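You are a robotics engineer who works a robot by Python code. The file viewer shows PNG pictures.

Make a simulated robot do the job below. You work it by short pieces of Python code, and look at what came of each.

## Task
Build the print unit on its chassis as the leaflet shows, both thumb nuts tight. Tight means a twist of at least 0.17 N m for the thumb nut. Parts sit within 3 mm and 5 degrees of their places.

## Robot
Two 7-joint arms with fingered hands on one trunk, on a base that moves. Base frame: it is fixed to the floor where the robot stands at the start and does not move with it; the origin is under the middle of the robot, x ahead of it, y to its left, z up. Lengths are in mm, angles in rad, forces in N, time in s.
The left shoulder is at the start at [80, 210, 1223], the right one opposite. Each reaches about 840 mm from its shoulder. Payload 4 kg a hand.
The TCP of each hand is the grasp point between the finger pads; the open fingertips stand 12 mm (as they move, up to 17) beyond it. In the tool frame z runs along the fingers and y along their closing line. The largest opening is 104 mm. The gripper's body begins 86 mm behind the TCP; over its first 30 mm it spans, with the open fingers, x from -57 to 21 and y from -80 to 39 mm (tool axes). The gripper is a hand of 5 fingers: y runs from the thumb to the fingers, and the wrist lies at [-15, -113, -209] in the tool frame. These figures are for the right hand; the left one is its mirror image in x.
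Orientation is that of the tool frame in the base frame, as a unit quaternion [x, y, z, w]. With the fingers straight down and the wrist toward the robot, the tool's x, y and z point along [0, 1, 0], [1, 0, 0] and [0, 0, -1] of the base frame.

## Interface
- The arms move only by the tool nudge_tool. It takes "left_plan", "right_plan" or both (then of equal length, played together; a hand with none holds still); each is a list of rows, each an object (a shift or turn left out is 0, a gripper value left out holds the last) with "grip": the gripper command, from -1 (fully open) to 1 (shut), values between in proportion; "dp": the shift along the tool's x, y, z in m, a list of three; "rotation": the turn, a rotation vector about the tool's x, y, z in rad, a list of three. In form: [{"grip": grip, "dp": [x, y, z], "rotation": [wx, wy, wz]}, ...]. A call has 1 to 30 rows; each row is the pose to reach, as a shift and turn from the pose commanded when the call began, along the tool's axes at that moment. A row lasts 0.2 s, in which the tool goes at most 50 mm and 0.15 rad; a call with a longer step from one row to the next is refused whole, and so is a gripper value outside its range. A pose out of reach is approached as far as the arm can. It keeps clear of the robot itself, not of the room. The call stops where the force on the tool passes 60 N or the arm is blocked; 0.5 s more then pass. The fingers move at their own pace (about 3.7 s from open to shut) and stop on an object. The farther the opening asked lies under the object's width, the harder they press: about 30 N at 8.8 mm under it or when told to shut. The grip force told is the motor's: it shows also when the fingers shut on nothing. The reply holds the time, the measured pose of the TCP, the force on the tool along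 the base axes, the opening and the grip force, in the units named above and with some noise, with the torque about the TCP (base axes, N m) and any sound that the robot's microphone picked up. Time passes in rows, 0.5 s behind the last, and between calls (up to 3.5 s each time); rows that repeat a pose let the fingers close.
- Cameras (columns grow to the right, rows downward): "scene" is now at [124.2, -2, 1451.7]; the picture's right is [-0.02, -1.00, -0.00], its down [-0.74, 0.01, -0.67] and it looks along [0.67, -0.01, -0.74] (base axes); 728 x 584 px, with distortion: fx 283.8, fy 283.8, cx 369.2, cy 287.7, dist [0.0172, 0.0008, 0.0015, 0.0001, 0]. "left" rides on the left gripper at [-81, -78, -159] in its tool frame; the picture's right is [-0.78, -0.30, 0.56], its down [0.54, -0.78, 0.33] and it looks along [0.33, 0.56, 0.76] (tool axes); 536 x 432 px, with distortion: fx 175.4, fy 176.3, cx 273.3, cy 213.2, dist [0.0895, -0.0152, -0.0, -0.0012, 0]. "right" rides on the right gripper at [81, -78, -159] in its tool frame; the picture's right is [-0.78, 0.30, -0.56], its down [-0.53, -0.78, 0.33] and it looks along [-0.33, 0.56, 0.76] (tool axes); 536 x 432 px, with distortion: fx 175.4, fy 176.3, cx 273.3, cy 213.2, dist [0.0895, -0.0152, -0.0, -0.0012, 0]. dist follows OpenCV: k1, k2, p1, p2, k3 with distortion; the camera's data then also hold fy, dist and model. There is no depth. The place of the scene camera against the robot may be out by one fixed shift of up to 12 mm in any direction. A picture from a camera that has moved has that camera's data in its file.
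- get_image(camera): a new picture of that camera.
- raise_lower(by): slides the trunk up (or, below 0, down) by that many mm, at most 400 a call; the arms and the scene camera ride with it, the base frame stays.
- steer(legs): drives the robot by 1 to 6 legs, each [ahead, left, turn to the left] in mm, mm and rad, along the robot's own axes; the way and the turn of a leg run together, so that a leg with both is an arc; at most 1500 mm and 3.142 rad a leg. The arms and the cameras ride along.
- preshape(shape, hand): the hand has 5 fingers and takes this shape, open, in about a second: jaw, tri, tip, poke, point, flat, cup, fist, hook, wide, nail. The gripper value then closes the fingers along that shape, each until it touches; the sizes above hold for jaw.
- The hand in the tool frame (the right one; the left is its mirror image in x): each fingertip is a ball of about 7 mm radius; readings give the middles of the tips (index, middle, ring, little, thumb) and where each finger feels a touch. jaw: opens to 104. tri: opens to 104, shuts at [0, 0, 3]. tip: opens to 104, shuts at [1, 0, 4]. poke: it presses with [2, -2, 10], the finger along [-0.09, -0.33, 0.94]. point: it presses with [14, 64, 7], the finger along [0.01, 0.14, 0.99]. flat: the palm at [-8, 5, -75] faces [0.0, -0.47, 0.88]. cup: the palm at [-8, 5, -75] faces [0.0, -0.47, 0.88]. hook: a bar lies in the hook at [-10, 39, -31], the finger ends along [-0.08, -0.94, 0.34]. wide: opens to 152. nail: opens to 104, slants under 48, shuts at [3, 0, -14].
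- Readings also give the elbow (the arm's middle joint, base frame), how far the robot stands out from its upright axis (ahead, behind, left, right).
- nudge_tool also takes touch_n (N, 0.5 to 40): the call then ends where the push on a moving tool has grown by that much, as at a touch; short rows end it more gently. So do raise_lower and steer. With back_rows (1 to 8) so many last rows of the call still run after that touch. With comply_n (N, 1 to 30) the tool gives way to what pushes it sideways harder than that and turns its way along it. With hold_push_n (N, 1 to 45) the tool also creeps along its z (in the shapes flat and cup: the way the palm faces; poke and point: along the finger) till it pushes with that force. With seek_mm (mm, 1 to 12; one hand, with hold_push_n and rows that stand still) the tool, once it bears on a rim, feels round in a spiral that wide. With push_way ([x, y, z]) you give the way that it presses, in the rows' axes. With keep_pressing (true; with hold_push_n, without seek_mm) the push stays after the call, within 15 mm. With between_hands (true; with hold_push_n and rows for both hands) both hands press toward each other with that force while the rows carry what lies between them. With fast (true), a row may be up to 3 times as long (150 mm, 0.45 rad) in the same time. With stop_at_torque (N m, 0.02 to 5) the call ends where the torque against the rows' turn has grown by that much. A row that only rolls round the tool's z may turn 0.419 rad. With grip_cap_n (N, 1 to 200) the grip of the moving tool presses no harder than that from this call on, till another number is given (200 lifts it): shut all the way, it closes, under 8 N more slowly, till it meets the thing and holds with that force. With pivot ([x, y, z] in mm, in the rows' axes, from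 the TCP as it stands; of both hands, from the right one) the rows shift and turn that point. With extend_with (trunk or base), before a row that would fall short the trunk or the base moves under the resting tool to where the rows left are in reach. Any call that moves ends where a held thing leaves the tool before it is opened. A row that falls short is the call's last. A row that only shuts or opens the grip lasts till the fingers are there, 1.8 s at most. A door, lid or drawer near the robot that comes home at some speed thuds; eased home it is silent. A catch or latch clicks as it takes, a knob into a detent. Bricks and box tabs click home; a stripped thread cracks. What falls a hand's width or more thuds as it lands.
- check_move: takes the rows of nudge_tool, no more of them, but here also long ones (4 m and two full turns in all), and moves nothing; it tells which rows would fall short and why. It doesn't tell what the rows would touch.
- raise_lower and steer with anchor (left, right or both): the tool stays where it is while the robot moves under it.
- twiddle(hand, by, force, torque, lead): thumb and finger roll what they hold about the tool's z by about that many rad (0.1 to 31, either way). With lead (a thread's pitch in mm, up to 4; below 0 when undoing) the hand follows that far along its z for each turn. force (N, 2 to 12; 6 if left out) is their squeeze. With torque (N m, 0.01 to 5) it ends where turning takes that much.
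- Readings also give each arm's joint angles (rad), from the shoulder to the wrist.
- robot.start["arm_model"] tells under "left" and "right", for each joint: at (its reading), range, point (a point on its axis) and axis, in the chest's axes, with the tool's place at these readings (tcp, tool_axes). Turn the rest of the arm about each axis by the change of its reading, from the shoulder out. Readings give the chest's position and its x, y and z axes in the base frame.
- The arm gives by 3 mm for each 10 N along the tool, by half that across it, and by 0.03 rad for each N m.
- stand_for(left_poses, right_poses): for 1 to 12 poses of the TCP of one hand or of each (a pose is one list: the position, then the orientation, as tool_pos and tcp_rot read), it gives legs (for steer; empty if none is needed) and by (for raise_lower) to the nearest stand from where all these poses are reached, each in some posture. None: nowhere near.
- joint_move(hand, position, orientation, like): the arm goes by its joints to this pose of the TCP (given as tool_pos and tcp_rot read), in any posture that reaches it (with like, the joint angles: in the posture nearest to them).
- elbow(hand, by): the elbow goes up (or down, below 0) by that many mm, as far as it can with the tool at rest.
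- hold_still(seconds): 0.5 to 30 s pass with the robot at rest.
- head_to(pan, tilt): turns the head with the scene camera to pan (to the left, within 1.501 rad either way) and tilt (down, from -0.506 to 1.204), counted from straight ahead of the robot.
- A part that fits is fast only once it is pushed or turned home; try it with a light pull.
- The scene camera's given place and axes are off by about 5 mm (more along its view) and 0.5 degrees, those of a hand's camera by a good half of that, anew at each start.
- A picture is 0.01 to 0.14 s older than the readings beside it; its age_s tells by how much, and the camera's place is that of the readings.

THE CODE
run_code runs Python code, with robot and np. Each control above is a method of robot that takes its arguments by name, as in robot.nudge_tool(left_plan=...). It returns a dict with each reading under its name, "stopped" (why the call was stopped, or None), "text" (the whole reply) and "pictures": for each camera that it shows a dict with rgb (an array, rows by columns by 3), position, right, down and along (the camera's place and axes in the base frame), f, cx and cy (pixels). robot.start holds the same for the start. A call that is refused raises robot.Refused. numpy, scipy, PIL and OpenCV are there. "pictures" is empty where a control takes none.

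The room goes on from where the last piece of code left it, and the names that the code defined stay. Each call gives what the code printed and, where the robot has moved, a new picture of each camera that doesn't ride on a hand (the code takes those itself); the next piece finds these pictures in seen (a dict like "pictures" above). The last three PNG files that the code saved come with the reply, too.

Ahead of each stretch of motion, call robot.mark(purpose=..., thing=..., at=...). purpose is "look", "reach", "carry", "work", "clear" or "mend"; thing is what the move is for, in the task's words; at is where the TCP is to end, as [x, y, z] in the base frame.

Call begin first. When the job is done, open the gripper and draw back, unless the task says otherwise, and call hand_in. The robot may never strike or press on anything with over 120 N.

Request:
begin()

```text
The code runs in /workdir/runs/start0.
clock: 0.0
left_tool_pos: [554.1, 177.7, 1125.6]
left_tcp_rot: [0.707, 0.707, -0.001, 0.0]
left_wrist_force: [1.0, 0.2, 0.0]
left_moment: [-0.01, 0.0, -0.01]
left_width: 103.7
left_grip_force: 0.0
left_shape: jaw
left_fingertips: [[-5.9, 58.0, 2.5], [11.2, 59.2, 3.8], [28.1, 59.3, 0.2], [42.7, 57.2, -19.6], [0.2, -58.7, 2.2]]
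left_joint angles: [-0.3, 1.086, 0.333, 1.658, -0.353, -2.014, -0.229]
left_elbow: [323.8, 128.7, 1065.7]
right_tool_pos: [567.8, -238.6, 1088.8]
right_tcp_rot: [0.707, 0.708, 0.0, -0.001]
right_wrist_force: [1.3, -0.2, -0.7]
right_moment: [0.0, -0.02, -0.01]
right_width: 103.8
right_grip_force: 0.1
right_shape: jaw
right_fingertips: [[5.4, 56.9, 2.5], [-11.2, 59.2, 4.0], [-27.7, 59.0, 0.1], [-43.3, 57.4, -18.9], [-0.8, -58.8, 2.7]]
right_joint angles: [0.19, 0.956, -0.099, 1.639, 0.155, -1.939, 0.0]
right_elbow: [312.0, -255.8, 1032.5]
trunk travel left (down, up): [-598.0, 242.0]
robot x, y, heading: [0.2, 0.8, 0.002]
stands out: [644.0, 270.0, 290.0, 306.0]
chest position: [3.2, -0.1, 1222.7]
chest axes: [[1.0, 0.0, -0.0031], [0.0, 1.0, 0.0004], [0.0031, -0.0004, 1.0]]
head pan, tilt: [-0.016, 0.831]
at 0 s; pictures: scene
```

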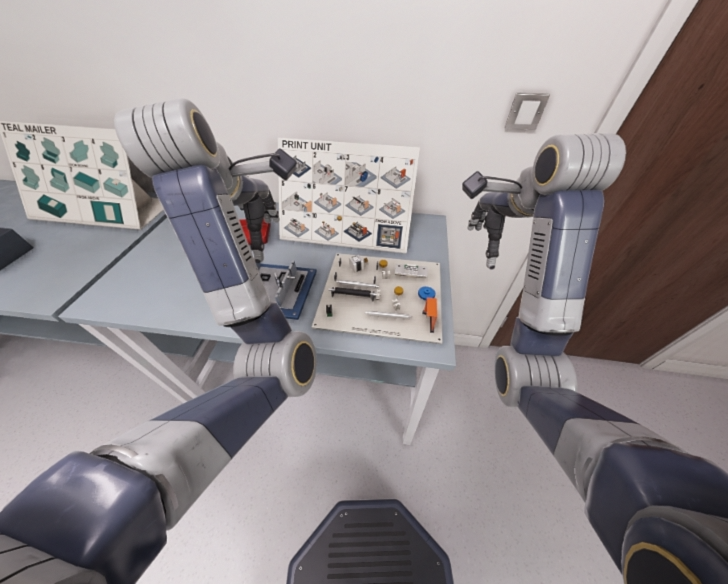

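```python
from PIL import Image
import cv2, json
print(robot.start.keys())
print(robot.start['arm_model'])
P={}
for c in ['scene','left','right']:
    r=robot.get_image(camera=c)
    p=r['pictures'][c]; P[c]=p
    print({k:v for k,v in p.items() if k!='rgb'})
    im=Image.fromarray(p['rgb'])
    if c=='scene':
        im=im.crop((230,120,470,360)).resize((1200,1200),Image.LANCZOS)
    else:
        im=im.resize((1340,1080),Image.LANCZOS)
    im.save(c+'.png')
print(r['text'])
```

```text
dict_keys(['stopped', 'text', 'clock', 'left_tool_pos', 'left_tcp_rot', 'left_wrist_force', 'left_moment', 'left_width', 'left_grip_force', 'left_shape', 'left_fingertips', 'left_joint angles', 'left_elbow', 'right_tool_pos', 'right_tcp_rot', 'right_wrist_force', 'right_moment', 'right_width', 'right_grip_force', 'right_shape', 'right_fingertips', 'right_joint angles', 'right_elbow', 'trunk travel left (down, up)', 'robot x, y, heading', 'stands out', 'chest position', 'chest axes', 'head pan, tilt', 'pictures', 'arm_model'])
{'left': {'at': [-0.29985, 1.08594, 0.33301, 1.65719, -0.35186, -2.01498, -0.22811], 'range': [[-1.8675, 1.8675], [-1.15192, 2.16421], [-2.56563, 2.56563], [0.03491, 2.56563], [-2.86234, 2.86234], [-2.00713, 2.00713], [-3.00197, 3.00197]], 'point': [[75.9, 210.5, 70.3], [76.1, 210.5, 0.3], [152.4, 186.9, -41.4], [319.9, 128.4, -155.5], [344.3, 152.9, -63.7], [434.0, 194.6, 114.7], [476.4, 194.6, 59.0]], 'axis': [[-0.0031, 0.0004, 1.0], [-0.2953, -0.9554, -0.0006], [-0.8468, 0.2615, 0.4633], [-0.1344, -0.9478, 0.2892], [-0.4397, -0.2045, -0.8746], [0.1799, -0.9741, 0.1373], [-0.6057, 0.0003, 0.7957]], 'slides': [False, False, False, False, False, False, False], 'tcp': [548.5, 179.5, -94.0], 'tool_axes': [[0.0001, 1.0, -0.0004], [1.0, -0.0001, 0.0049], [0.0049, -0.0004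, -1.0]]}, 'right': {'at': [0.19024, 0.95696, -0.09931, 1.63852, 0.15603, -1.93993, 0.0007], 'range': [[-1.8675, 1.8675], [-1.15192, 2.16421], [-2.56563, 2.56563], [0.03491, 2.56563], [-2.86234, 2.86234], [-2.00713, 2.00713], [-3.00197, 3.00197]], 'point': [[75.9, -209.5, 70.4], [76.1, -209.5, 0.4], [148.6, -223.5, -51.2], [305.9, -255.8, -187.9], [339.3, -252.7, -95.8], [446.0, -252.7, 78.1], [488.5, -252.7, 22.4]], 'axis': [[0.0031, -0.0004, -1.0], [-0.1891, -0.982, -0.0002], [0.8045, -0.1548, -0.5734], [-0.1324, -0.9879, 0.081], [0.5232, -0.0003, 0.8522], [0.0001, -1.0, -0.0004], [0.606, 0.0004, -0.7955]], 'slides': [False, False, False, False, False, False, False], 'tcp': [560.6, -237.6, -130.5], 'tool_axes': [[0.0004, 1.0, 0.0008], [1.0, -0.0004, 0.0053], [0.0053, 0.0008, -1.0]]}}
{'position': array([ 124.2,   -2. , 1451.7]), 'right': array([-1.630e-02, -9.999e-01, -3.000e-04]), 'down': array([-0.7408,  0.0123, -0.6717]), 'along': array([ 0.6716, -0.0107, -0.7409]), 'f': 283.8, 'cx': 369.2, 'cy': 287.7, 'fy': 283.8, 'dist': array([0.0172, 0.0008, 0.0015, 0.0001, 0.    ]), 'model': 'radial', 'age_s': 0.094}
{'position': array([ 475.4,   97.9, 1285.3]), 'right': array([-0.2961, -0.7761, -0.5568]), 'down': array([-0.7772,  0.5346, -0.3319]), 'along': array([ 0.5553,  0.3344, -0.7615]), 'f': 175.4, 'cx': 273.3, 'cy': 213.2, 'fy': 176.3, 'dist': array([ 0.0895, -0.0152, -0.    , -0.0012,  0.    ]), 'model': 'radial', 'age_s': 0.089}
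{'position': array([ 489.4, -157. , 1248.4]), 'right': array([ 0.2965, -0.7777,  0.5544]), 'down': array([-0.7778, -0.5335, -0.3323]), 'along': array([ 0.5542, -0.3327, -0.763 ]), 'f': 175.4, 'cx': 273.3, 'cy': 213.2, 'fy': 176.3, 'dist': array([ 0.0895, -0.0152, -0.    , -0.0012,  0.    ]), 'model': 'radial', 'age_s': 0.066}
taken
at 0 s; pictures: scene.png, left.png, right.png
```

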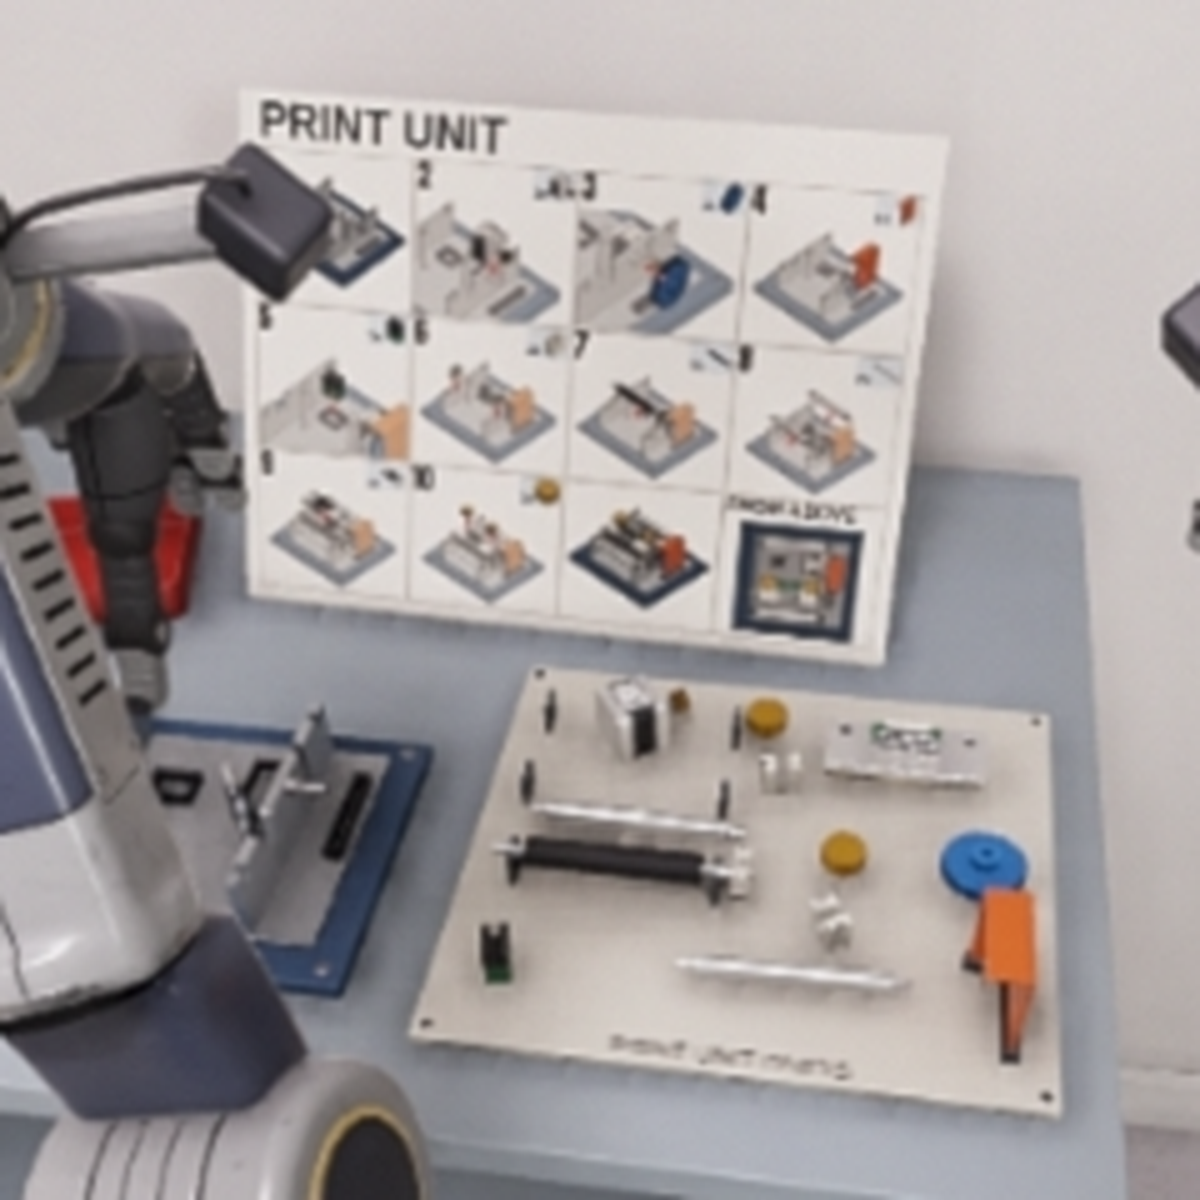

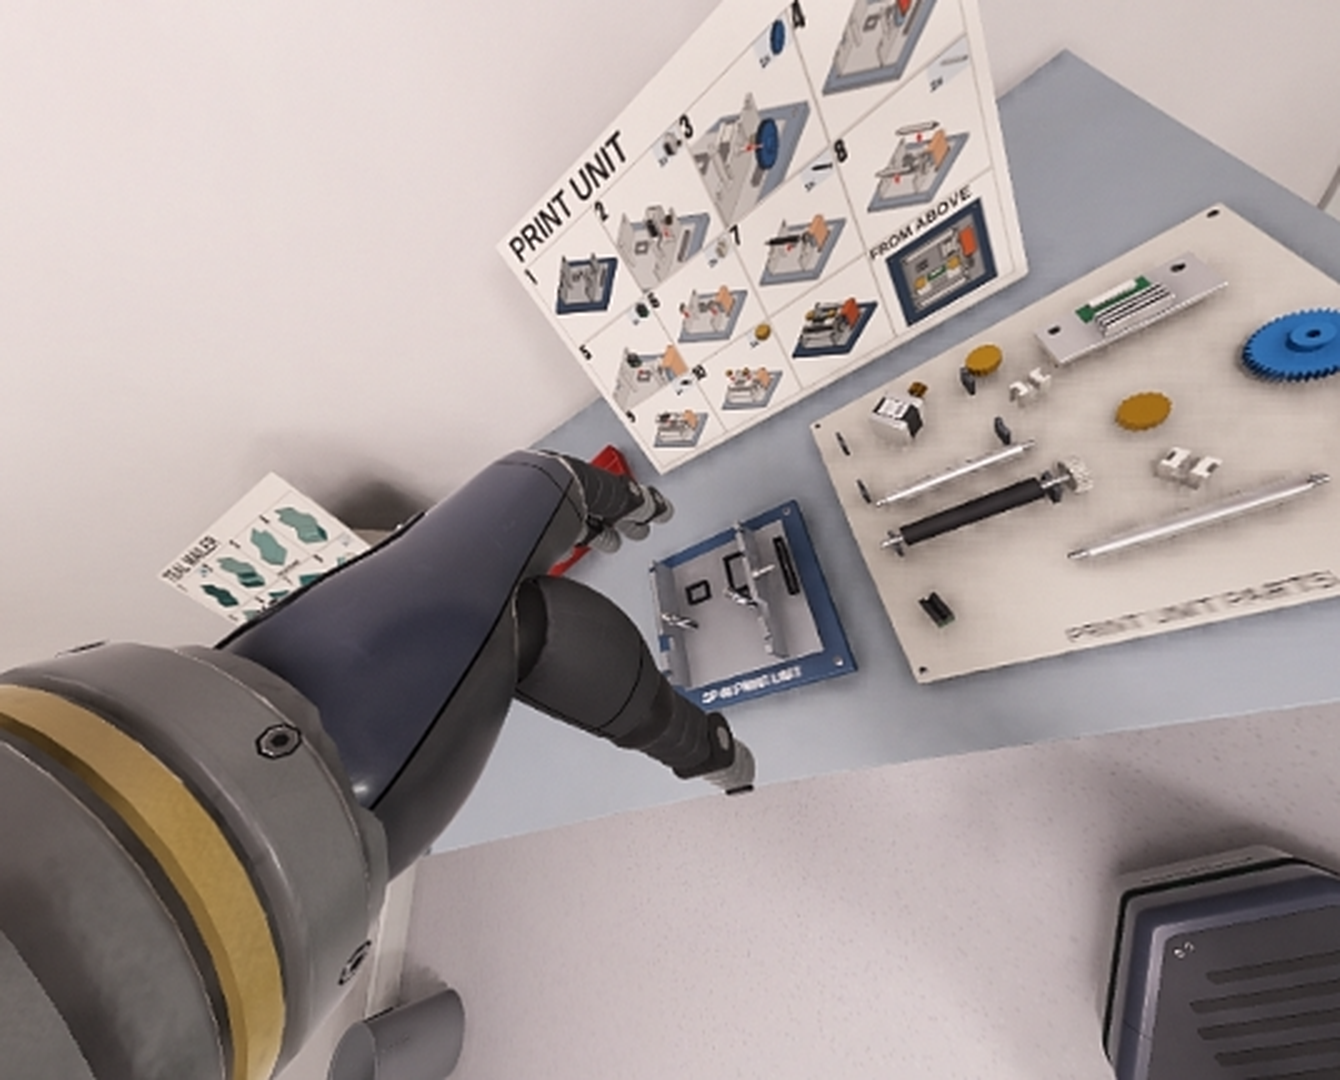

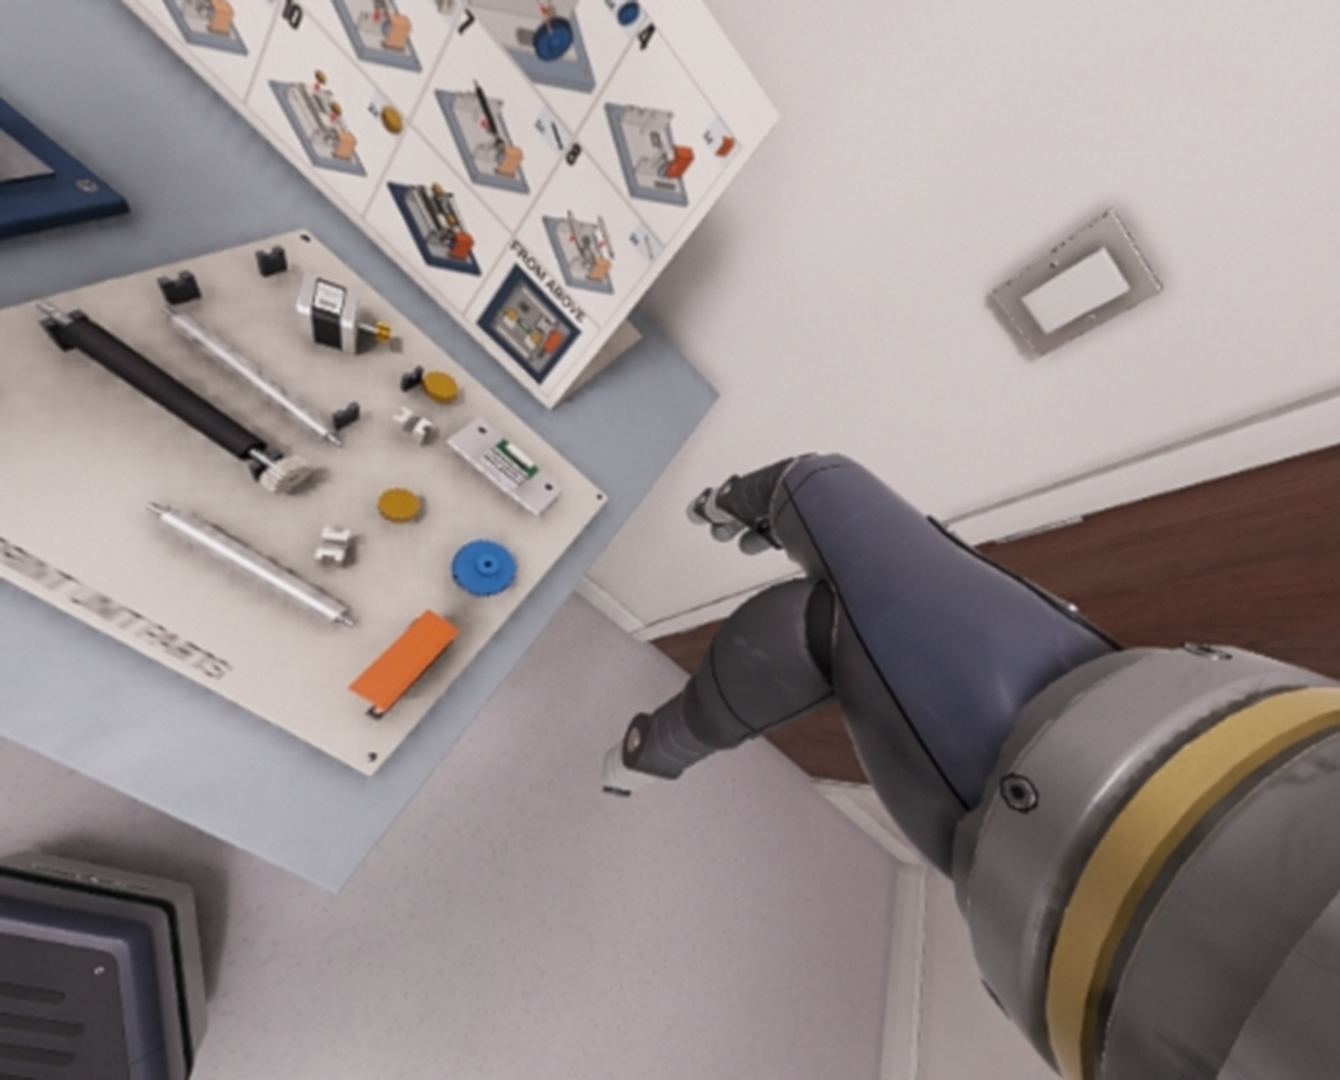

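```python
from scipy.spatial.transform import Rotation as Rot
from scipy.optimize import least_squares
from PIL import ImageDraw
np.set_printoptions(precision=3,suppress=True,linewidth=160)
def K_of(p): return np.array([[p['f'],0,p['cx']],[0,p.get('fy',p['f']),p['cy']],[0,0,1.]])
def R_of(p):
    M=np.array([p['right'],p['down'],p['along']],float)
    u,s,vt=np.linalg.svd(M); return u@vt
def proj(p,X):
    X=np.asarray(X,float); sh=X.shape[:-1]
    c=(X.reshape(-1,3)-p['position'])@R_of(p).T
    x=c[:,0]/c[:,2]; y=c[:,1]/c[:,2]
    k1,k2,p1,p2,k3=p['dist']; r2=x*x+y*y
    bad=(c[:,2]<=0)|(r2>4.6)
    rad=1+k1*r2+k2*r2*r2+k3*r2**3
    xd=x*rad+2*p1*x*y+p2*(r2+2*x*x); yd=y*rad+p1*(r2+2*y*y)+2*p2*x*y
    uv=np.stack([xd*p['f']+p['cx'],yd*p['fy']+p['cy']],-1)
    uv[bad]=-1e4
    return uv.reshape(sh+(2,))
def ray(p,uv):
    n=cv2.undistortPointsIter(np.array([[uv]],float),K_of(p),np.array(p['dist'],float),None,None,(3,100,1e-9))[0,0]
    d=R_of(p).T@np.array([n[0],n[1],1.]); return d/np.linalg.norm(d)
def onz(p,uv,z):
    d=ray(p,uv); return p['position']+d*(z-p['position'][2])/d[2]
def tri(obs):
    A=np.zeros((3,3));b=np.zeros(3)
    for p,uv in obs:
        d=ray(p,uv);M=np.eye(3)-np.outer(d,d);A+=M;b+=M@p['position']
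    X=np.linalg.solve(A,b)
    return X,[np.round(proj(p,X)-uv,1) for p,uv in obs]
def snap(c,n=8):
    acc=[];pos=[];rr=[];dd=[];aa=[]
    for i in range(n):
        p=robot.get_image(camera=c)['pictures'][c]
        acc.append(p['rgb'].astype(np.float32));pos.append(p['position']);rr.append(p['right']);dd.append(p['down']);aa.append(p['along'])
    p=dict(p);p['rgb']=np.mean(acc,0);p['position']=np.mean(pos,0);p['right']=np.mean(rr,0);p['down']=np.mean(dd,0);p['along']=np.mean(aa,0)
    p['sd']=np.std(acc,0).mean();p['psd']=np.std(pos,0)
    return p
def u8(a): return np.clip(a,0,255).astype(np.uint8)
def crop(p,box,s,name,grid=True,gamma=1.0):
    x0,y0,x1,y1=box
    M=np.array([[s,0,-s*x0],[0,s,-s*y0]],float)
    a=cv2.warpAffine(np.asarray(p['rgb'],np.float32),M,(int((x1-x0)*s),int((y1-y0)*s)),flags=cv2.INTER_LANCZOS4)
    a=255*(np.clip(a,0,255)/255)**gamma
    im=Image.fromarray(u8(a));d=ImageDraw.Draw(im)
    if grid:
        st=10 if s>=5 else 20
        for x in range(int(np.ceil(x0/st))*st,int(x1),st):
            d.line([((x-x0)*s,0),((x-x0)*s,8)],fill=(255,0,0));d.text(((x-x0)*s+2,8),str(x),fill=(255,0,0))
        for y in range(int(np.ceil(y0/st))*st,int(y1),st):
            d.line([(0,(y-y0)*s),(8,(y-y0)*s)],fill=(255,0,0));d.text((10,(y-y0)*s-5),str(y),fill=(255,0,0))
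    if name: im.save(name)
    return im
S0={c:snap(c,16) for c in ['scene','left','right']}
for c in S0: print(c,S0[c]['sd'],S0[c]['psd'])
sc=lambda x,y:np.array([230+(x+.5)/5-.5,120+(y+.5)/5-.5])
hc=lambda x,y:np.array([(x+.5)/2.5-.5,(y+.5)/2.5-.5])
s,l,r_=S0['scene'],S0['left'],S0['right']
print('tray screws')
print(tri([(s,sc(540,674)),(l,hc(817,427)),(r_,hc(304,238))]))
print(tri([(s,sc(1036,721)),(l,hc(1213,213)),(r_,hc(600,497))]))
print(tri([(s,sc(427,1023)),(l,hc(923,670))]))
print(tri([(s,sc(1047,1097)),(r_,hc(372,757))]))
print('leaflet')
print(tri([(s,sc(241,90)),(l,hc(497,245))]))
print(tri([(s,sc(948,137)),(r_,hc(778,117))]))
print(tri([(s,sc(249,596)),(l,hc(663,474))]))
print(tri([(s,sc(884,664)),(l,hc(1027,272)),(r_,hc(551,408))]))
print('chassis screws')
print(tri([(s,sc(408,753)),(l,hc(786,511)),(r_,hc(87,185))]))
print(tri([(s,sc(321,969)),(l,hc(838,661))]))
crop(s,(270,130,430,260),8,'a.png')
crop(l,(190,0,420,200),6,'b.png')
crop(l,(240,180,360,300),10,'c.png')
```

```text
scene 0.72887546 [0. 0. 0.]
left 5.0160046 [0. 0. 0.]
right 8.251632 [0. 0. 0.]
tray screws
(array([800.535,  85.263, 861.479]), [array([0.3, 0.3]), array([-0. ,  0.2]), array([-0. , -0.9])])
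(array([ 745.893, -217.802,  866.866]), [array([0.9, 0.5]), array([ 0. , -0.3]), array([-0.7, -1. ])])
(array([535.731, 127.709, 864.236]), [array([-0.3,  0.1]), array([ 0.3, -0.2])])
(array([ 484.453, -174.761,  869.521]), [array([0.6, 0.2]), array([-0.6, -0.6])])
leaflet
(array([ 949.989,  229.697, 1152.054]), [array([1.1, 0.1]), array([-1. ,  0.9])])
(array([ 984.663, -162.43 , 1112.782]), [array([ 0.2, -0.3]), array([-0.5,  0.2])])
(array([910.762, 292.68 , 840.158]), [array([0.5, 0. ]), array([-0.4,  0.3])])
(array([ 808.181, -132.614,  860.229]), [array([0.6, 0.3]), array([-0.3,  0.1]), array([-0.4, -0.5])])
chassis screws
(array([728.238, 159.252, 864.802]), [array([0.1, 0.2]), array([0.1, 0.2]), array([ 0.1, -0.7])])
(array([567.901, 184.482, 867.785]), [array([-0.1,  0. ]), array([ 0.1, -0.1])])
at 0 s; pictures: a.png, b.png, c.png
```

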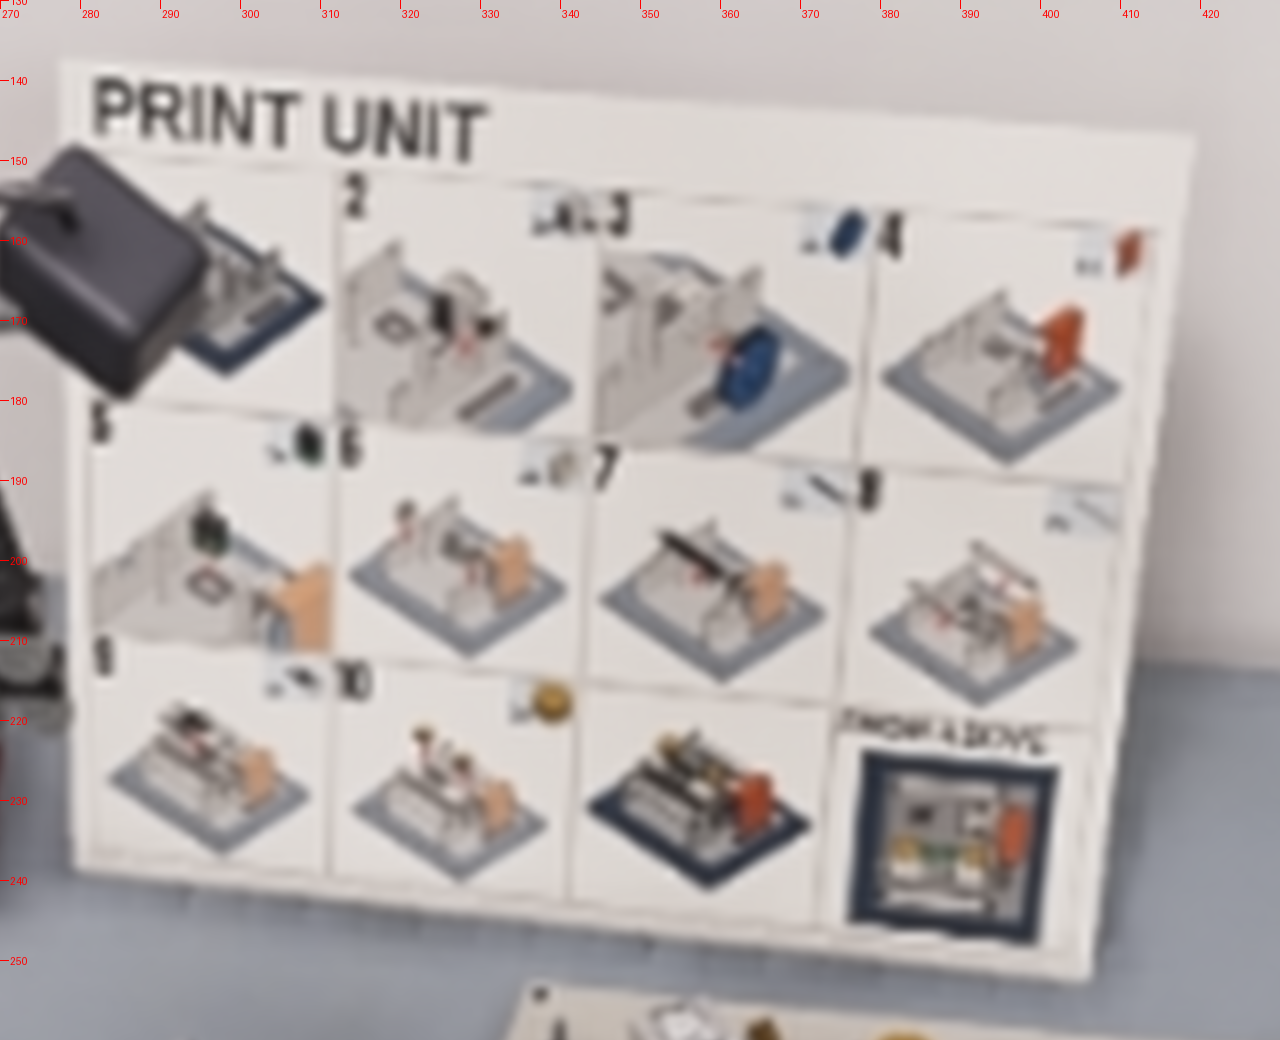

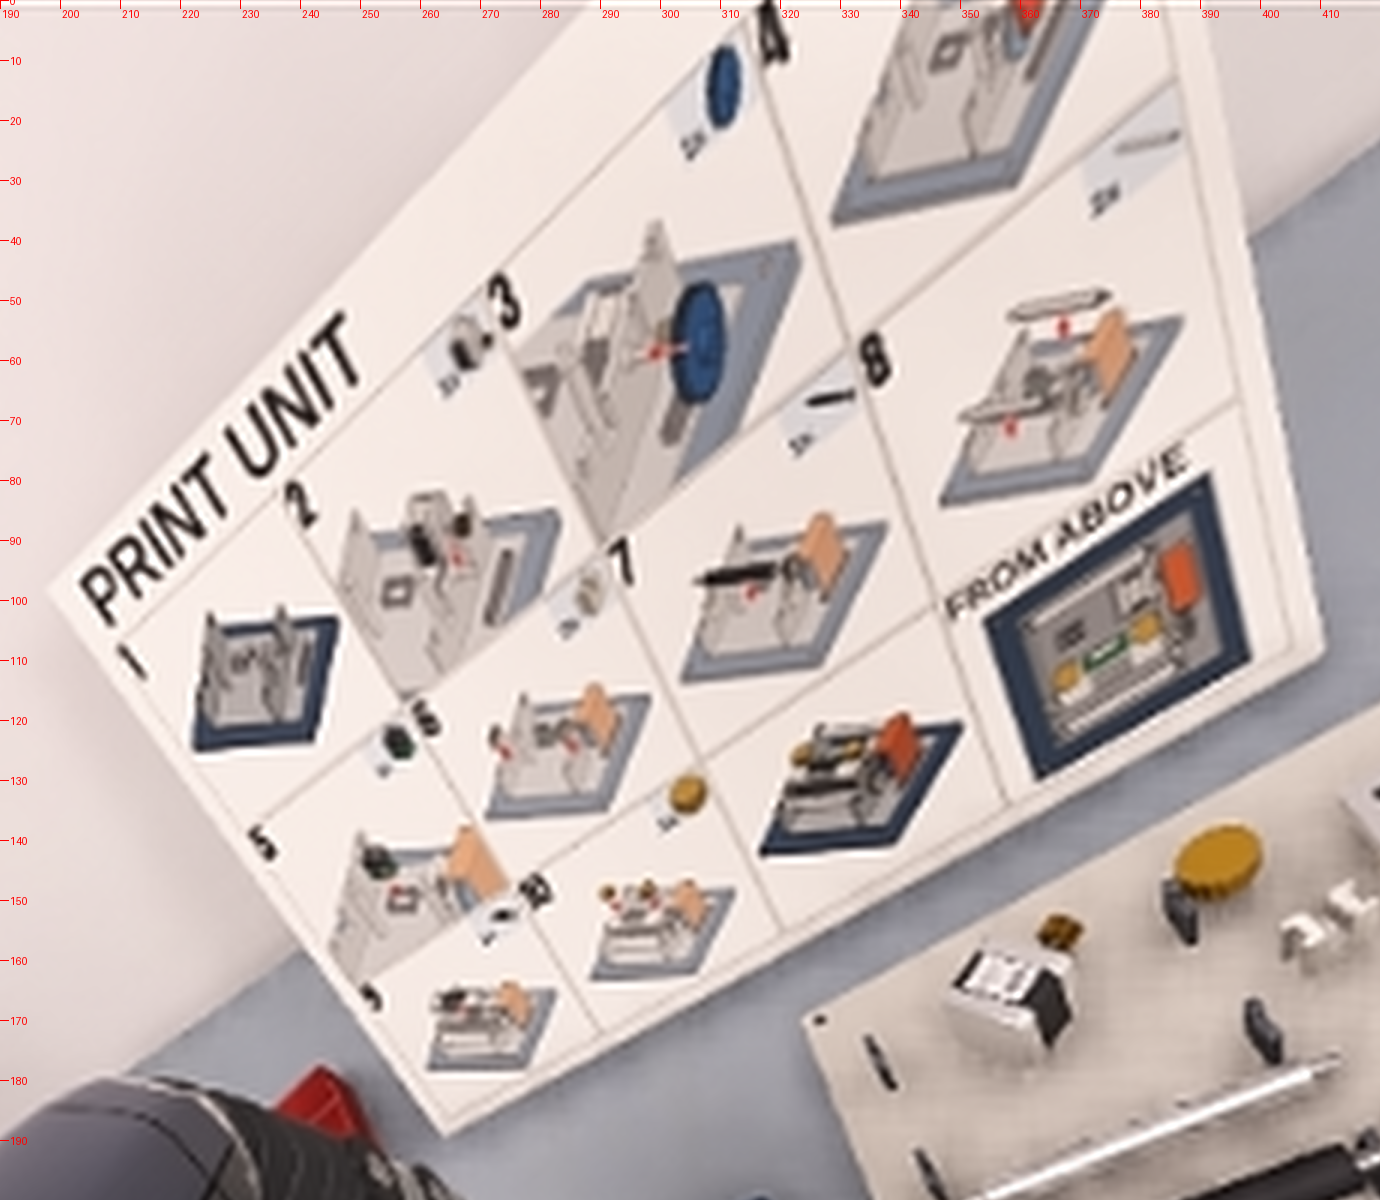

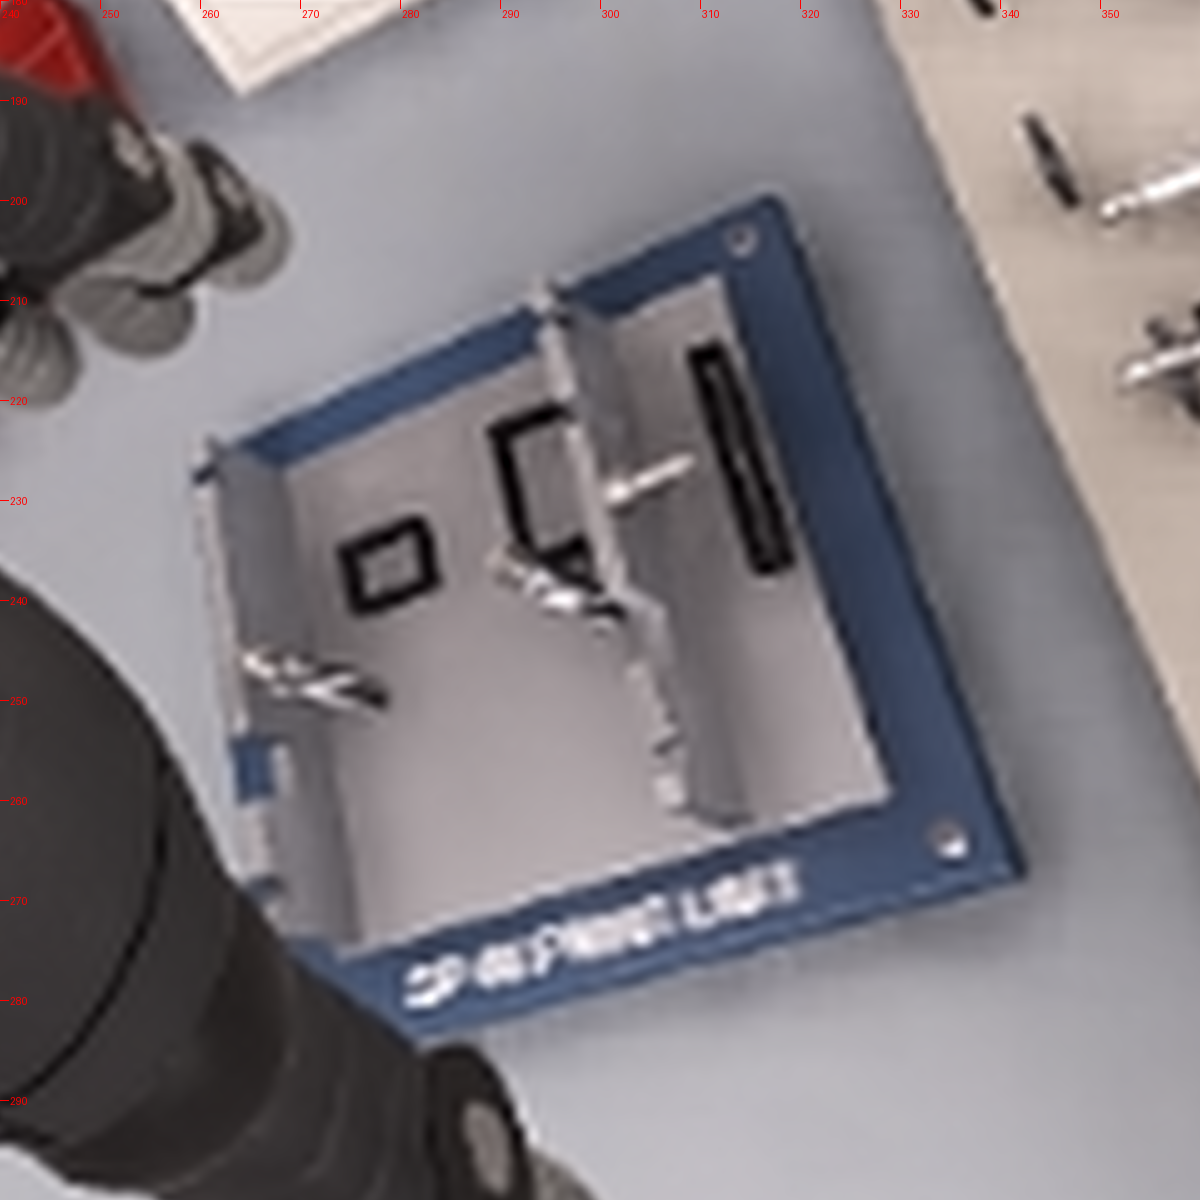

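```python
def planeview(p,O,ex,ey,xr,yr,s,name=None,grid=10,gamma=1.0,lab=True):
    # picture x along ex, picture y (down) along ey
    xs=np.arange(xr[0],xr[1],1/s);ys=np.arange(yr[0],yr[1],1/s)
    X=np.asarray(O,float)+xs[None,:,None]*np.asarray(ex,float)+ys[:,None,None]*np.asarray(ey,float)
    uv=proj(p,X).astype(np.float32)
    a=cv2.remap(np.asarray(p['rgb'],np.float32),uv[...,0],uv[...,1],cv2.INTER_LANCZOS4)
    a=255*(np.clip(a,0,255)/255)**gamma
    im=Image.fromarray(u8(a));d=ImageDraw.Draw(im,'RGBA')
    if grid:
        for x in range(int(np.ceil(xr[0]/grid))*grid,int(xr[1]),grid):
            d.line([((x-xr[0])*s,0),((x-xr[0])*s,im.size[1])],fill=(255,0,0,45));d.text(((x-xr[0])*s+2,2),str(x),fill=(255,0,0))
        for y in range(int(np.ceil(yr[0]/grid))*grid,int(yr[1]),grid):
            d.line([(0,(y-yr[0])*s),(im.size[0],(y-yr[0])*s)],fill=(255,0,0,45));d.text((2,(y-yr[0])*s+1),str(-y),fill=(255,0,0))
    if name: im.save(name)
    return im
planeview(s,[0,0,862],[0,-1,0],[-1,0,0],(-900,400),(-1100,-300),1,'a.png',100)
planeview(l,[0,0,866],[0,-1,0],[-1,0,0],(-400,250),(-850,-450),2,'b.png',50)
planeview(r_,[0,0,866],[0,-1,0],[-1,0,0],(-400,250),(-850,-450),2,'c.png',50)
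print(onz(s,(370,501),250),onz(s,(370,501),300),onz(s,(408,443),0))
```

```text
[242.466  -6.196 250.   ] [237.546  -6.021 300.   ] [ 475.085 -185.498    0.   ]
at 0 s; pictures: a.png, b.png, c.png
```

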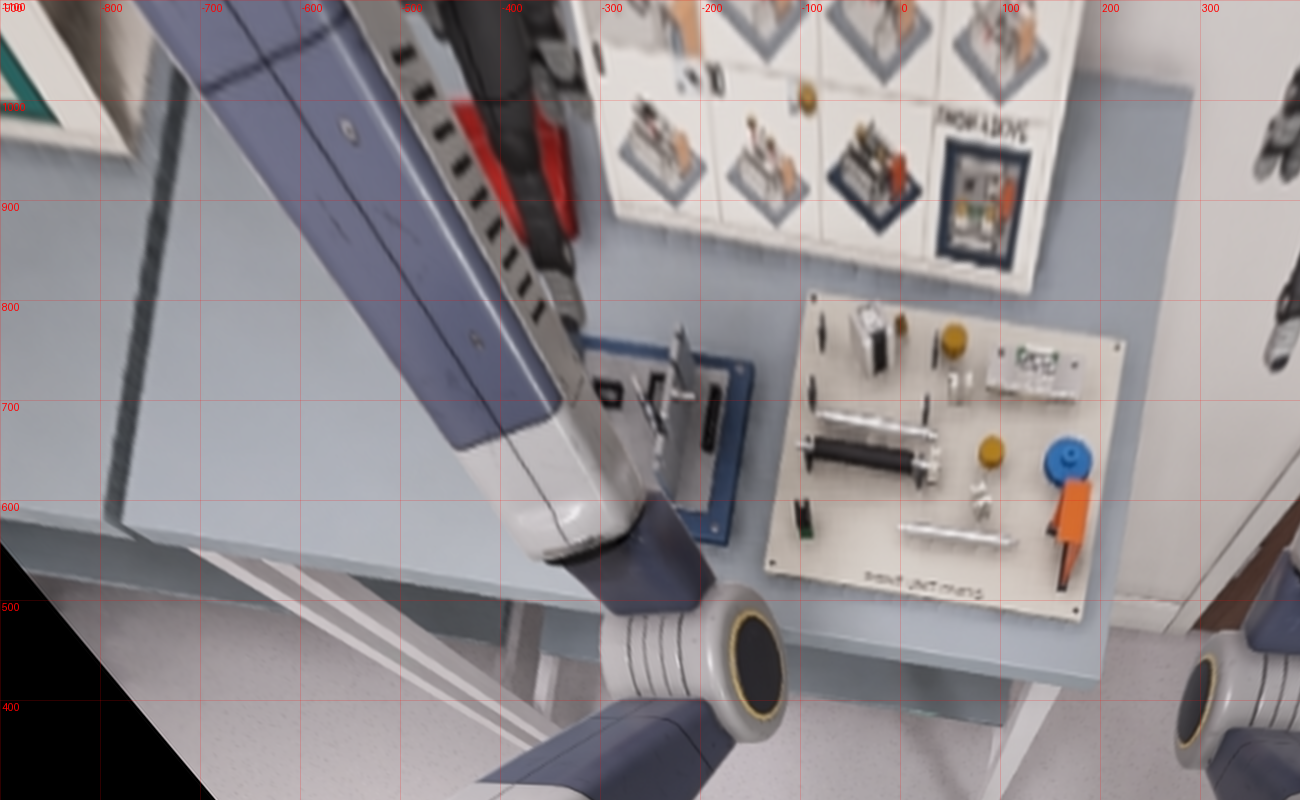

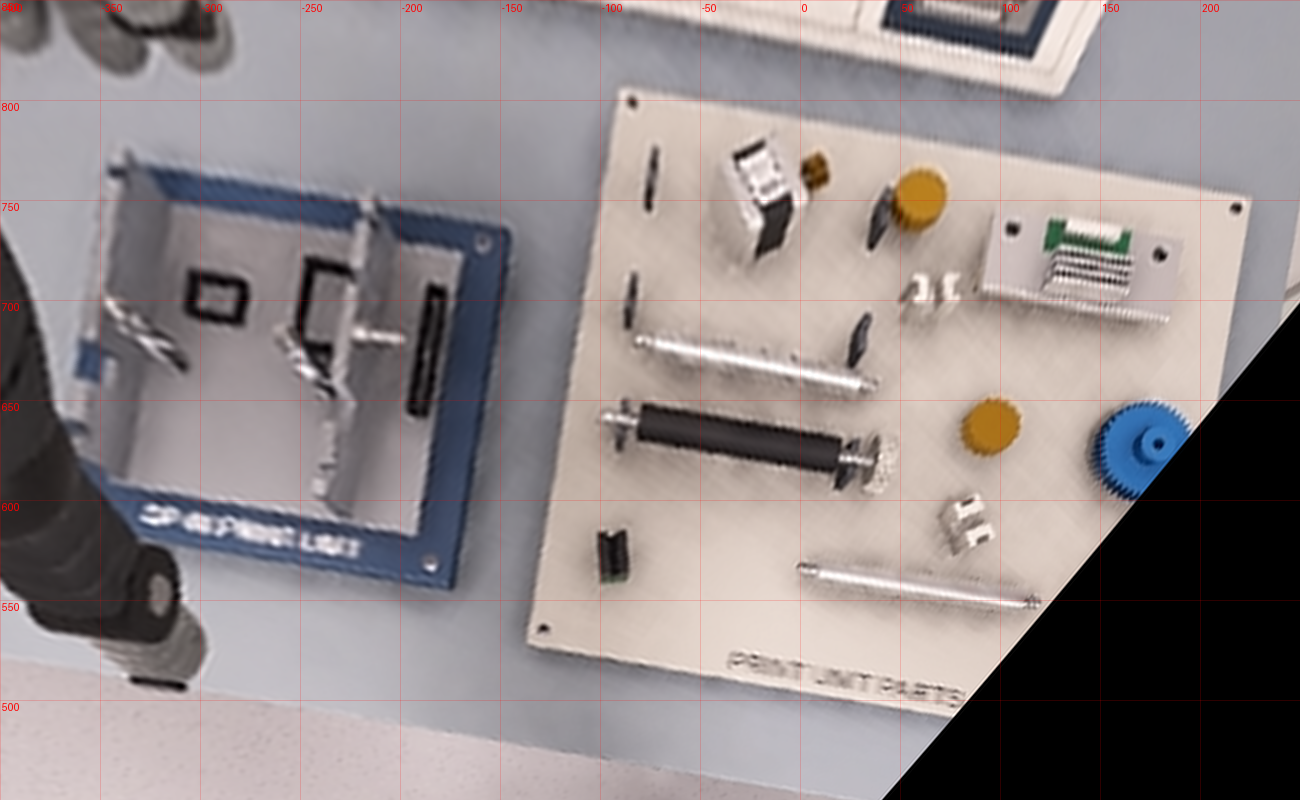

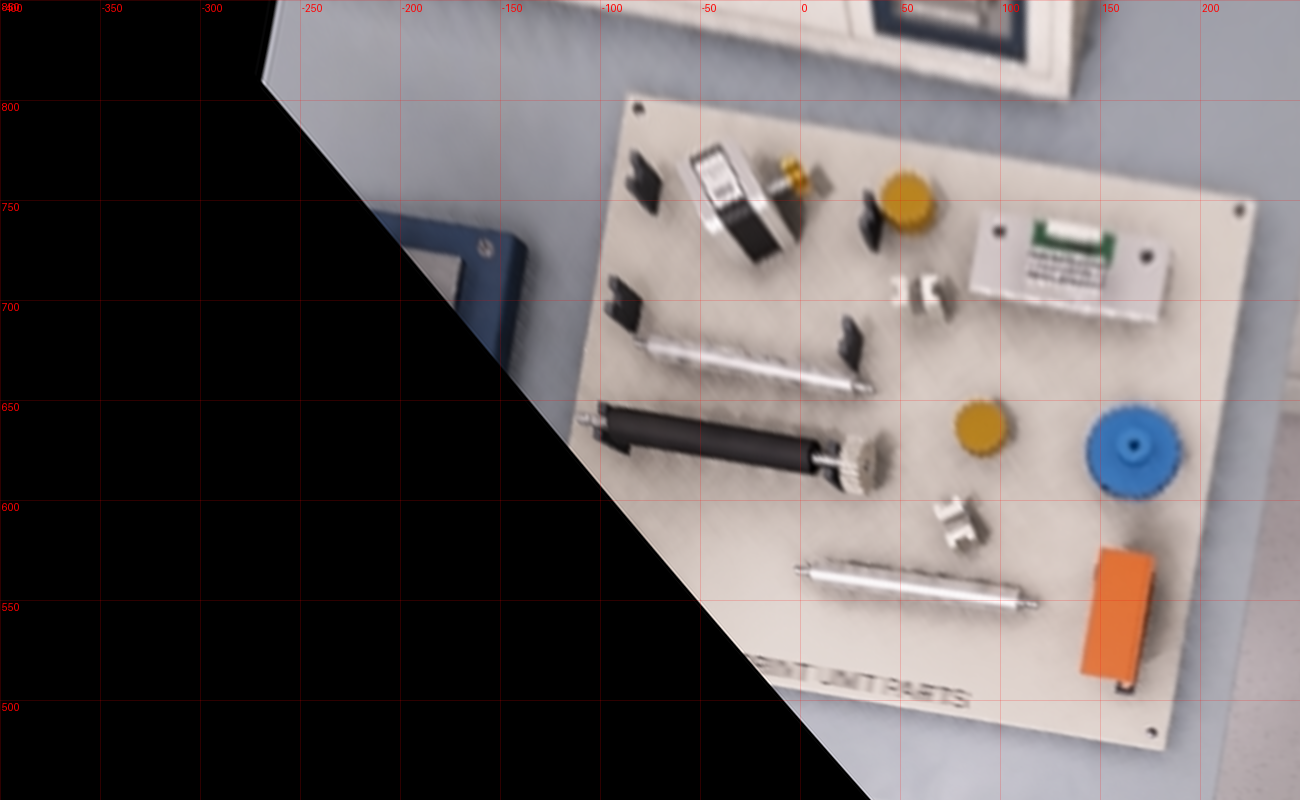

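```python
AM=robot.start['arm_model']
TH=np.radians(-9.1)
RT=Rot.from_rotvec([0,0,TH]).as_matrix()   # table frame -> base
def T2B(p): return np.asarray(p,float)@RT.T
def B2T(p): return np.asarray(p,float)@RT
RD=np.array([[0,1,0],[1,0,0],[0,0,-1.]]).T
def Rz(a): return Rot.from_rotvec([0,0,np.radians(a)]).as_matrix()
def Rx(a): return Rot.from_rotvec([np.radians(a),0,0]).as_matrix()
def Ry(a): return Rot.from_rotvec([0,np.radians(a),0]).as_matrix()
def fk(h,q,full=False):
    m=AM[h];R=np.eye(3);t=np.zeros(3);pts=[]
    for i in range(7):
        p=np.array(m['point'][i]);a=np.array(m['axis'][i]);a=a/np.linalg.norm(a)
        pts.append(R@p+t)
        Ri=Rot.from_rotvec(a*(q[i]-m['at'][i])).as_matrix()
        t=t+R@(p-Ri@p);R=R@Ri
    P_=R@np.array(m['tcp'])+t;Rr=R@np.array(m['tool_axes']).T
    return (P_,Rr,np.array(pts)) if full else (P_,Rr)
def ik(h,pc,Rc,q0=None,w=2.0):
    m=AM[h];lo,hi=np.array(m['range']).T
    q0=np.clip(np.array(m['at'] if q0 is None else q0),lo+.03,hi-.03)
    def f(q):
        P_,Rr=fk(h,q)
        return np.r_[P_-pc,300*Rot.from_matrix(Rr@Rc.T).as_rotvec(),w*(q-q0)]
    s_=least_squares(f,q0,bounds=(lo+.02,hi-.02))
    return s_.x,np.linalg.norm(s_.fun[:6])
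tests={'motor':([745,25,880],Rz(28)),'gear':([625,-165,872],Rx(-40)),'cover':([545,-160,915],Rz(0)),'cover90':([545,-160,915],Rz(90)),'sensor':([570,95,880],Rz(12)),'b1':([700,-60,875],Rz(95)),'b2':([588,-80,875],Rz(30)),'rod':([555,-55,872],Rz(0)),'rodhi':([555,-55,1000],Rz(0)),'head':([712,-135,875],Rz(0)),
'chL':([650,330,920],Rz(0)),'chLhi':([600,340,1000],Rz(0)),'chB':([740,270,940],Rz(0)),'chG':([670,200,910],Rx(50)),'ch90':([670,200,930],Rz(90)),'nut':([660,310,940],Rz(45)),'nut2':([660,310,940],Rz(-20))}
for st in [(130,330,1223),(110,340,1300),(130,380,1300)]:
    print(st)
    for k,(pb,Rt) in tests.items():
        q,e=ik('right',B2T(pb)-np.array(st),Rt@RD)
        print('  ',k,np.round(q,2),round(e,1),np.round(fk('right',q,True)[2][3]+st))
```

```text
(130, 330, 1223)
   motor [ 0.18  0.62 -0.12  1.29  0.4  -1.35 -0.52] 0.0 [363.  90. 969.]
   gear [ 0.35  0.24 -0.19  1.66 -0.44 -1.11 -0.35] 0.0 [255.  99. 927.]
   cover [ 0.57  0.36  0.16  1.83  0.36 -1.67 -0.6 ] 0.0 [281.  76. 936.]
   cover90 [ 1.07  0.94 -0.78  1.09  1.29 -1.99 -1.72] 0.1 [ 306.  -92. 1036.]
   sensor [ 0.09  0.01 -0.2   2.07  0.06 -1.45 -0.09] 0.0 [191. 118. 923.]
   b1 [ 0.34  1.05 -0.01  0.54  0.61 -1.84 -1.9 ] 0.1 [ 442.   37. 1057.]
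   b2 [ 0.48  0.35  0.07  1.68  0.54 -1.67 -0.92] 0.0 [281.  83. 935.]
   rod [ 0.36  0.07  0.05  1.98  0.24 -1.46 -0.36] 0.0 [209. 121. 923.]
   rodhi [ 0.39  0.45  0.02  2.12  0.25 -1.96 -0.24] 0.0 [312.  77. 945.]
   head [ 0.38  0.61 -0.02  1.29  0.24 -1.3  -0.35] 0.0 [352.  61. 967.]
   chL [-0.5   0.63 -0.48  1.51 -0.24 -1.68  0.87] 0.0 [353. 190. 971.]
   chLhi [-0.22  1.01 -1.05  1.69  0.28 -1.99  1.28] 0.2 [ 453.  158. 1056.]
   chB [-0.37  0.77 -0.36  1.32 -0.15 -1.55  0.67] 0.0 [392. 185. 996.]
   chG [ 0.04  0.16 -0.09  1.71  0.72 -1.1   0.3 ] 0.0 [237. 117. 924.]
   ch90 [-0.05  0.73 -0.18  1.31  0.78 -1.8  -1.1 ] 0.0 [393. 126. 988.]
   nut [-0.27  0.61 -0.39  1.6   0.29 -1.51 -0.04] 0.0 [360. 155. 967.]
   nut2 [-0.55  0.73 -0.44  1.41 -0.34 -1.87  1.13] 0.0 [370. 211. 989.]
(110, 340, 1300)
   motor [ 0.17  0.62 -0.1   1.03  0.43 -1.12 -0.65] 0.0 [ 342.  101. 1045.]
   gear [ 0.36  0.24 -0.2   1.39 -0.51 -0.87 -0.22] 0.0 [ 235.  108. 1005.]
   cover [ 0.56  0.28  0.16  1.62  0.37 -1.41 -0.69] 0.0 [ 244.   98. 1007.]
   cover90 [ 0.76  0.82 -0.2   0.83  0.71 -1.99 -2.04] 0.1 [ 334.  -15. 1083.]
   sensor [ 0.11 -0.05 -0.17  1.84  0.1  -1.16 -0.17] 0.0 [ 153.  131. 1002.]
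   b1 [ 0.34  1.18  0.14  0.05  0.44 -1.53 -2.11] 10.1 [ 442.   44. 1168.]
   b2 [ 0.48  0.32  0.07  1.43  0.54 -1.43 -1.06] 0.0 [ 254.   97. 1010.]
   rod [ 0.36  0.03  0.06  1.74  0.26 -1.19 -0.44] 0.0 [ 178.  135. 1000.]
   rodhi [ 0.38  0.26  0.03  1.98  0.24 -1.64 -0.33] 0.0 [ 241.  109. 1006.]
   head [ 0.39  0.62 -0.03  1.02  0.27 -1.04 -0.43] 0.0 [ 332.   70. 1045.]
   chL [-0.45  0.52 -0.48  1.37 -0.27 -1.44  0.91] 0.0 [ 312.  181. 1032.]
   chLhi [-0.5   0.57 -0.51  1.63 -0.26 -1.75  0.89] 0.0 [ 320.  192. 1038.]
   chB [-0.35  0.69 -0.36  1.16 -0.17 -1.31  0.69] 0.0 [ 356.  184. 1058.]
   chG [ 0.04  0.17 -0.06  1.44  0.85 -0.94  0.05] 0.0 [ 218.  128. 1001.]
   ch90 [-0.04  0.68 -0.16  1.1   0.74 -1.63 -1.29] 0.0 [ 361.  134. 1056.]
   nut [-0.23  0.5  -0.39  1.45  0.29 -1.28 -0.14] 0.0 [ 314.  152. 1029.]
   nut2 [-0.51  0.63 -0.45  1.28 -0.35 -1.64  1.19] 0.0 [ 332.  201. 1047.]
(130, 380, 1300)
   motor [ 0.26  0.57 -0.07  1.1   0.46 -1.18 -0.74] 0.0 [ 348.  132. 1038.]
   gear [ 0.43  0.21 -0.11  1.42 -0.41 -0.81 -0.39] 0.0 [ 246.  150. 1003.]
   cover [ 0.65  0.33  0.21  1.57  0.41 -1.46 -0.82] 0.0 [ 271.  127. 1010.]
   cover90 [ 0.87  0.88 -0.29  0.75  0.76 -1.99 -2.12] 0.1 [ 343.   -1. 1095.]
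   sensor [ 0.18 -0.12 -0.07  1.9   0.2  -1.18 -0.34] 0.0 [ 153.  179. 1004.]
   b1 [ 0.41  1.18  0.13  0.05  0.43 -1.57 -2.17] 7.3 [ 454.   64. 1168.]
   b2 [ 0.56  0.34  0.12  1.41  0.56 -1.5  -1.17] 0.0 [ 277.  129. 1011.]
   rod [ 0.44  0.04  0.14  1.74  0.35 -1.24 -0.6 ] 0.0 [ 201.  176. 1000.]
   rodhi [ 0.47  0.27  0.11  1.98  0.31 -1.68 -0.46] 0.0 [ 261.  145. 1006.]
   head [ 0.47  0.61  0.01  1.03  0.31 -1.07 -0.55] 0.0 [ 346.  101. 1044.]
   chL [-0.35  0.39 -0.5   1.55 -0.29 -1.46  0.83] 0.0 [ 303.  195. 1017.]
   chLhi [-0.41  0.45 -0.54  1.8  -0.29 -1.79  0.83] 0.0 [ 316.  207. 1023.]
   chB [-0.26  0.57 -0.36  1.34 -0.17 -1.35  0.61] 0.0 [ 351.  201. 1039.]
   chG [ 0.14  0.11 -0.03  1.5   0.9  -1.04 -0.05] 0.0 [ 220.  168. 1000.]
   ch90 [ 0.06  0.61 -0.17  1.23  0.75 -1.71 -1.33] 0.0 [ 362.  158. 1043.]
   nut [-0.13  0.39 -0.39  1.6   0.3  -1.33 -0.22] 0.0 [ 305.  176. 1016.]
   nut2 [-0.41  0.5  -0.47  1.48 -0.38 -1.67  1.12] 0.0 [ 328.  213. 1029.]
at 0 s; pictures: none, as the robot has not moved
```

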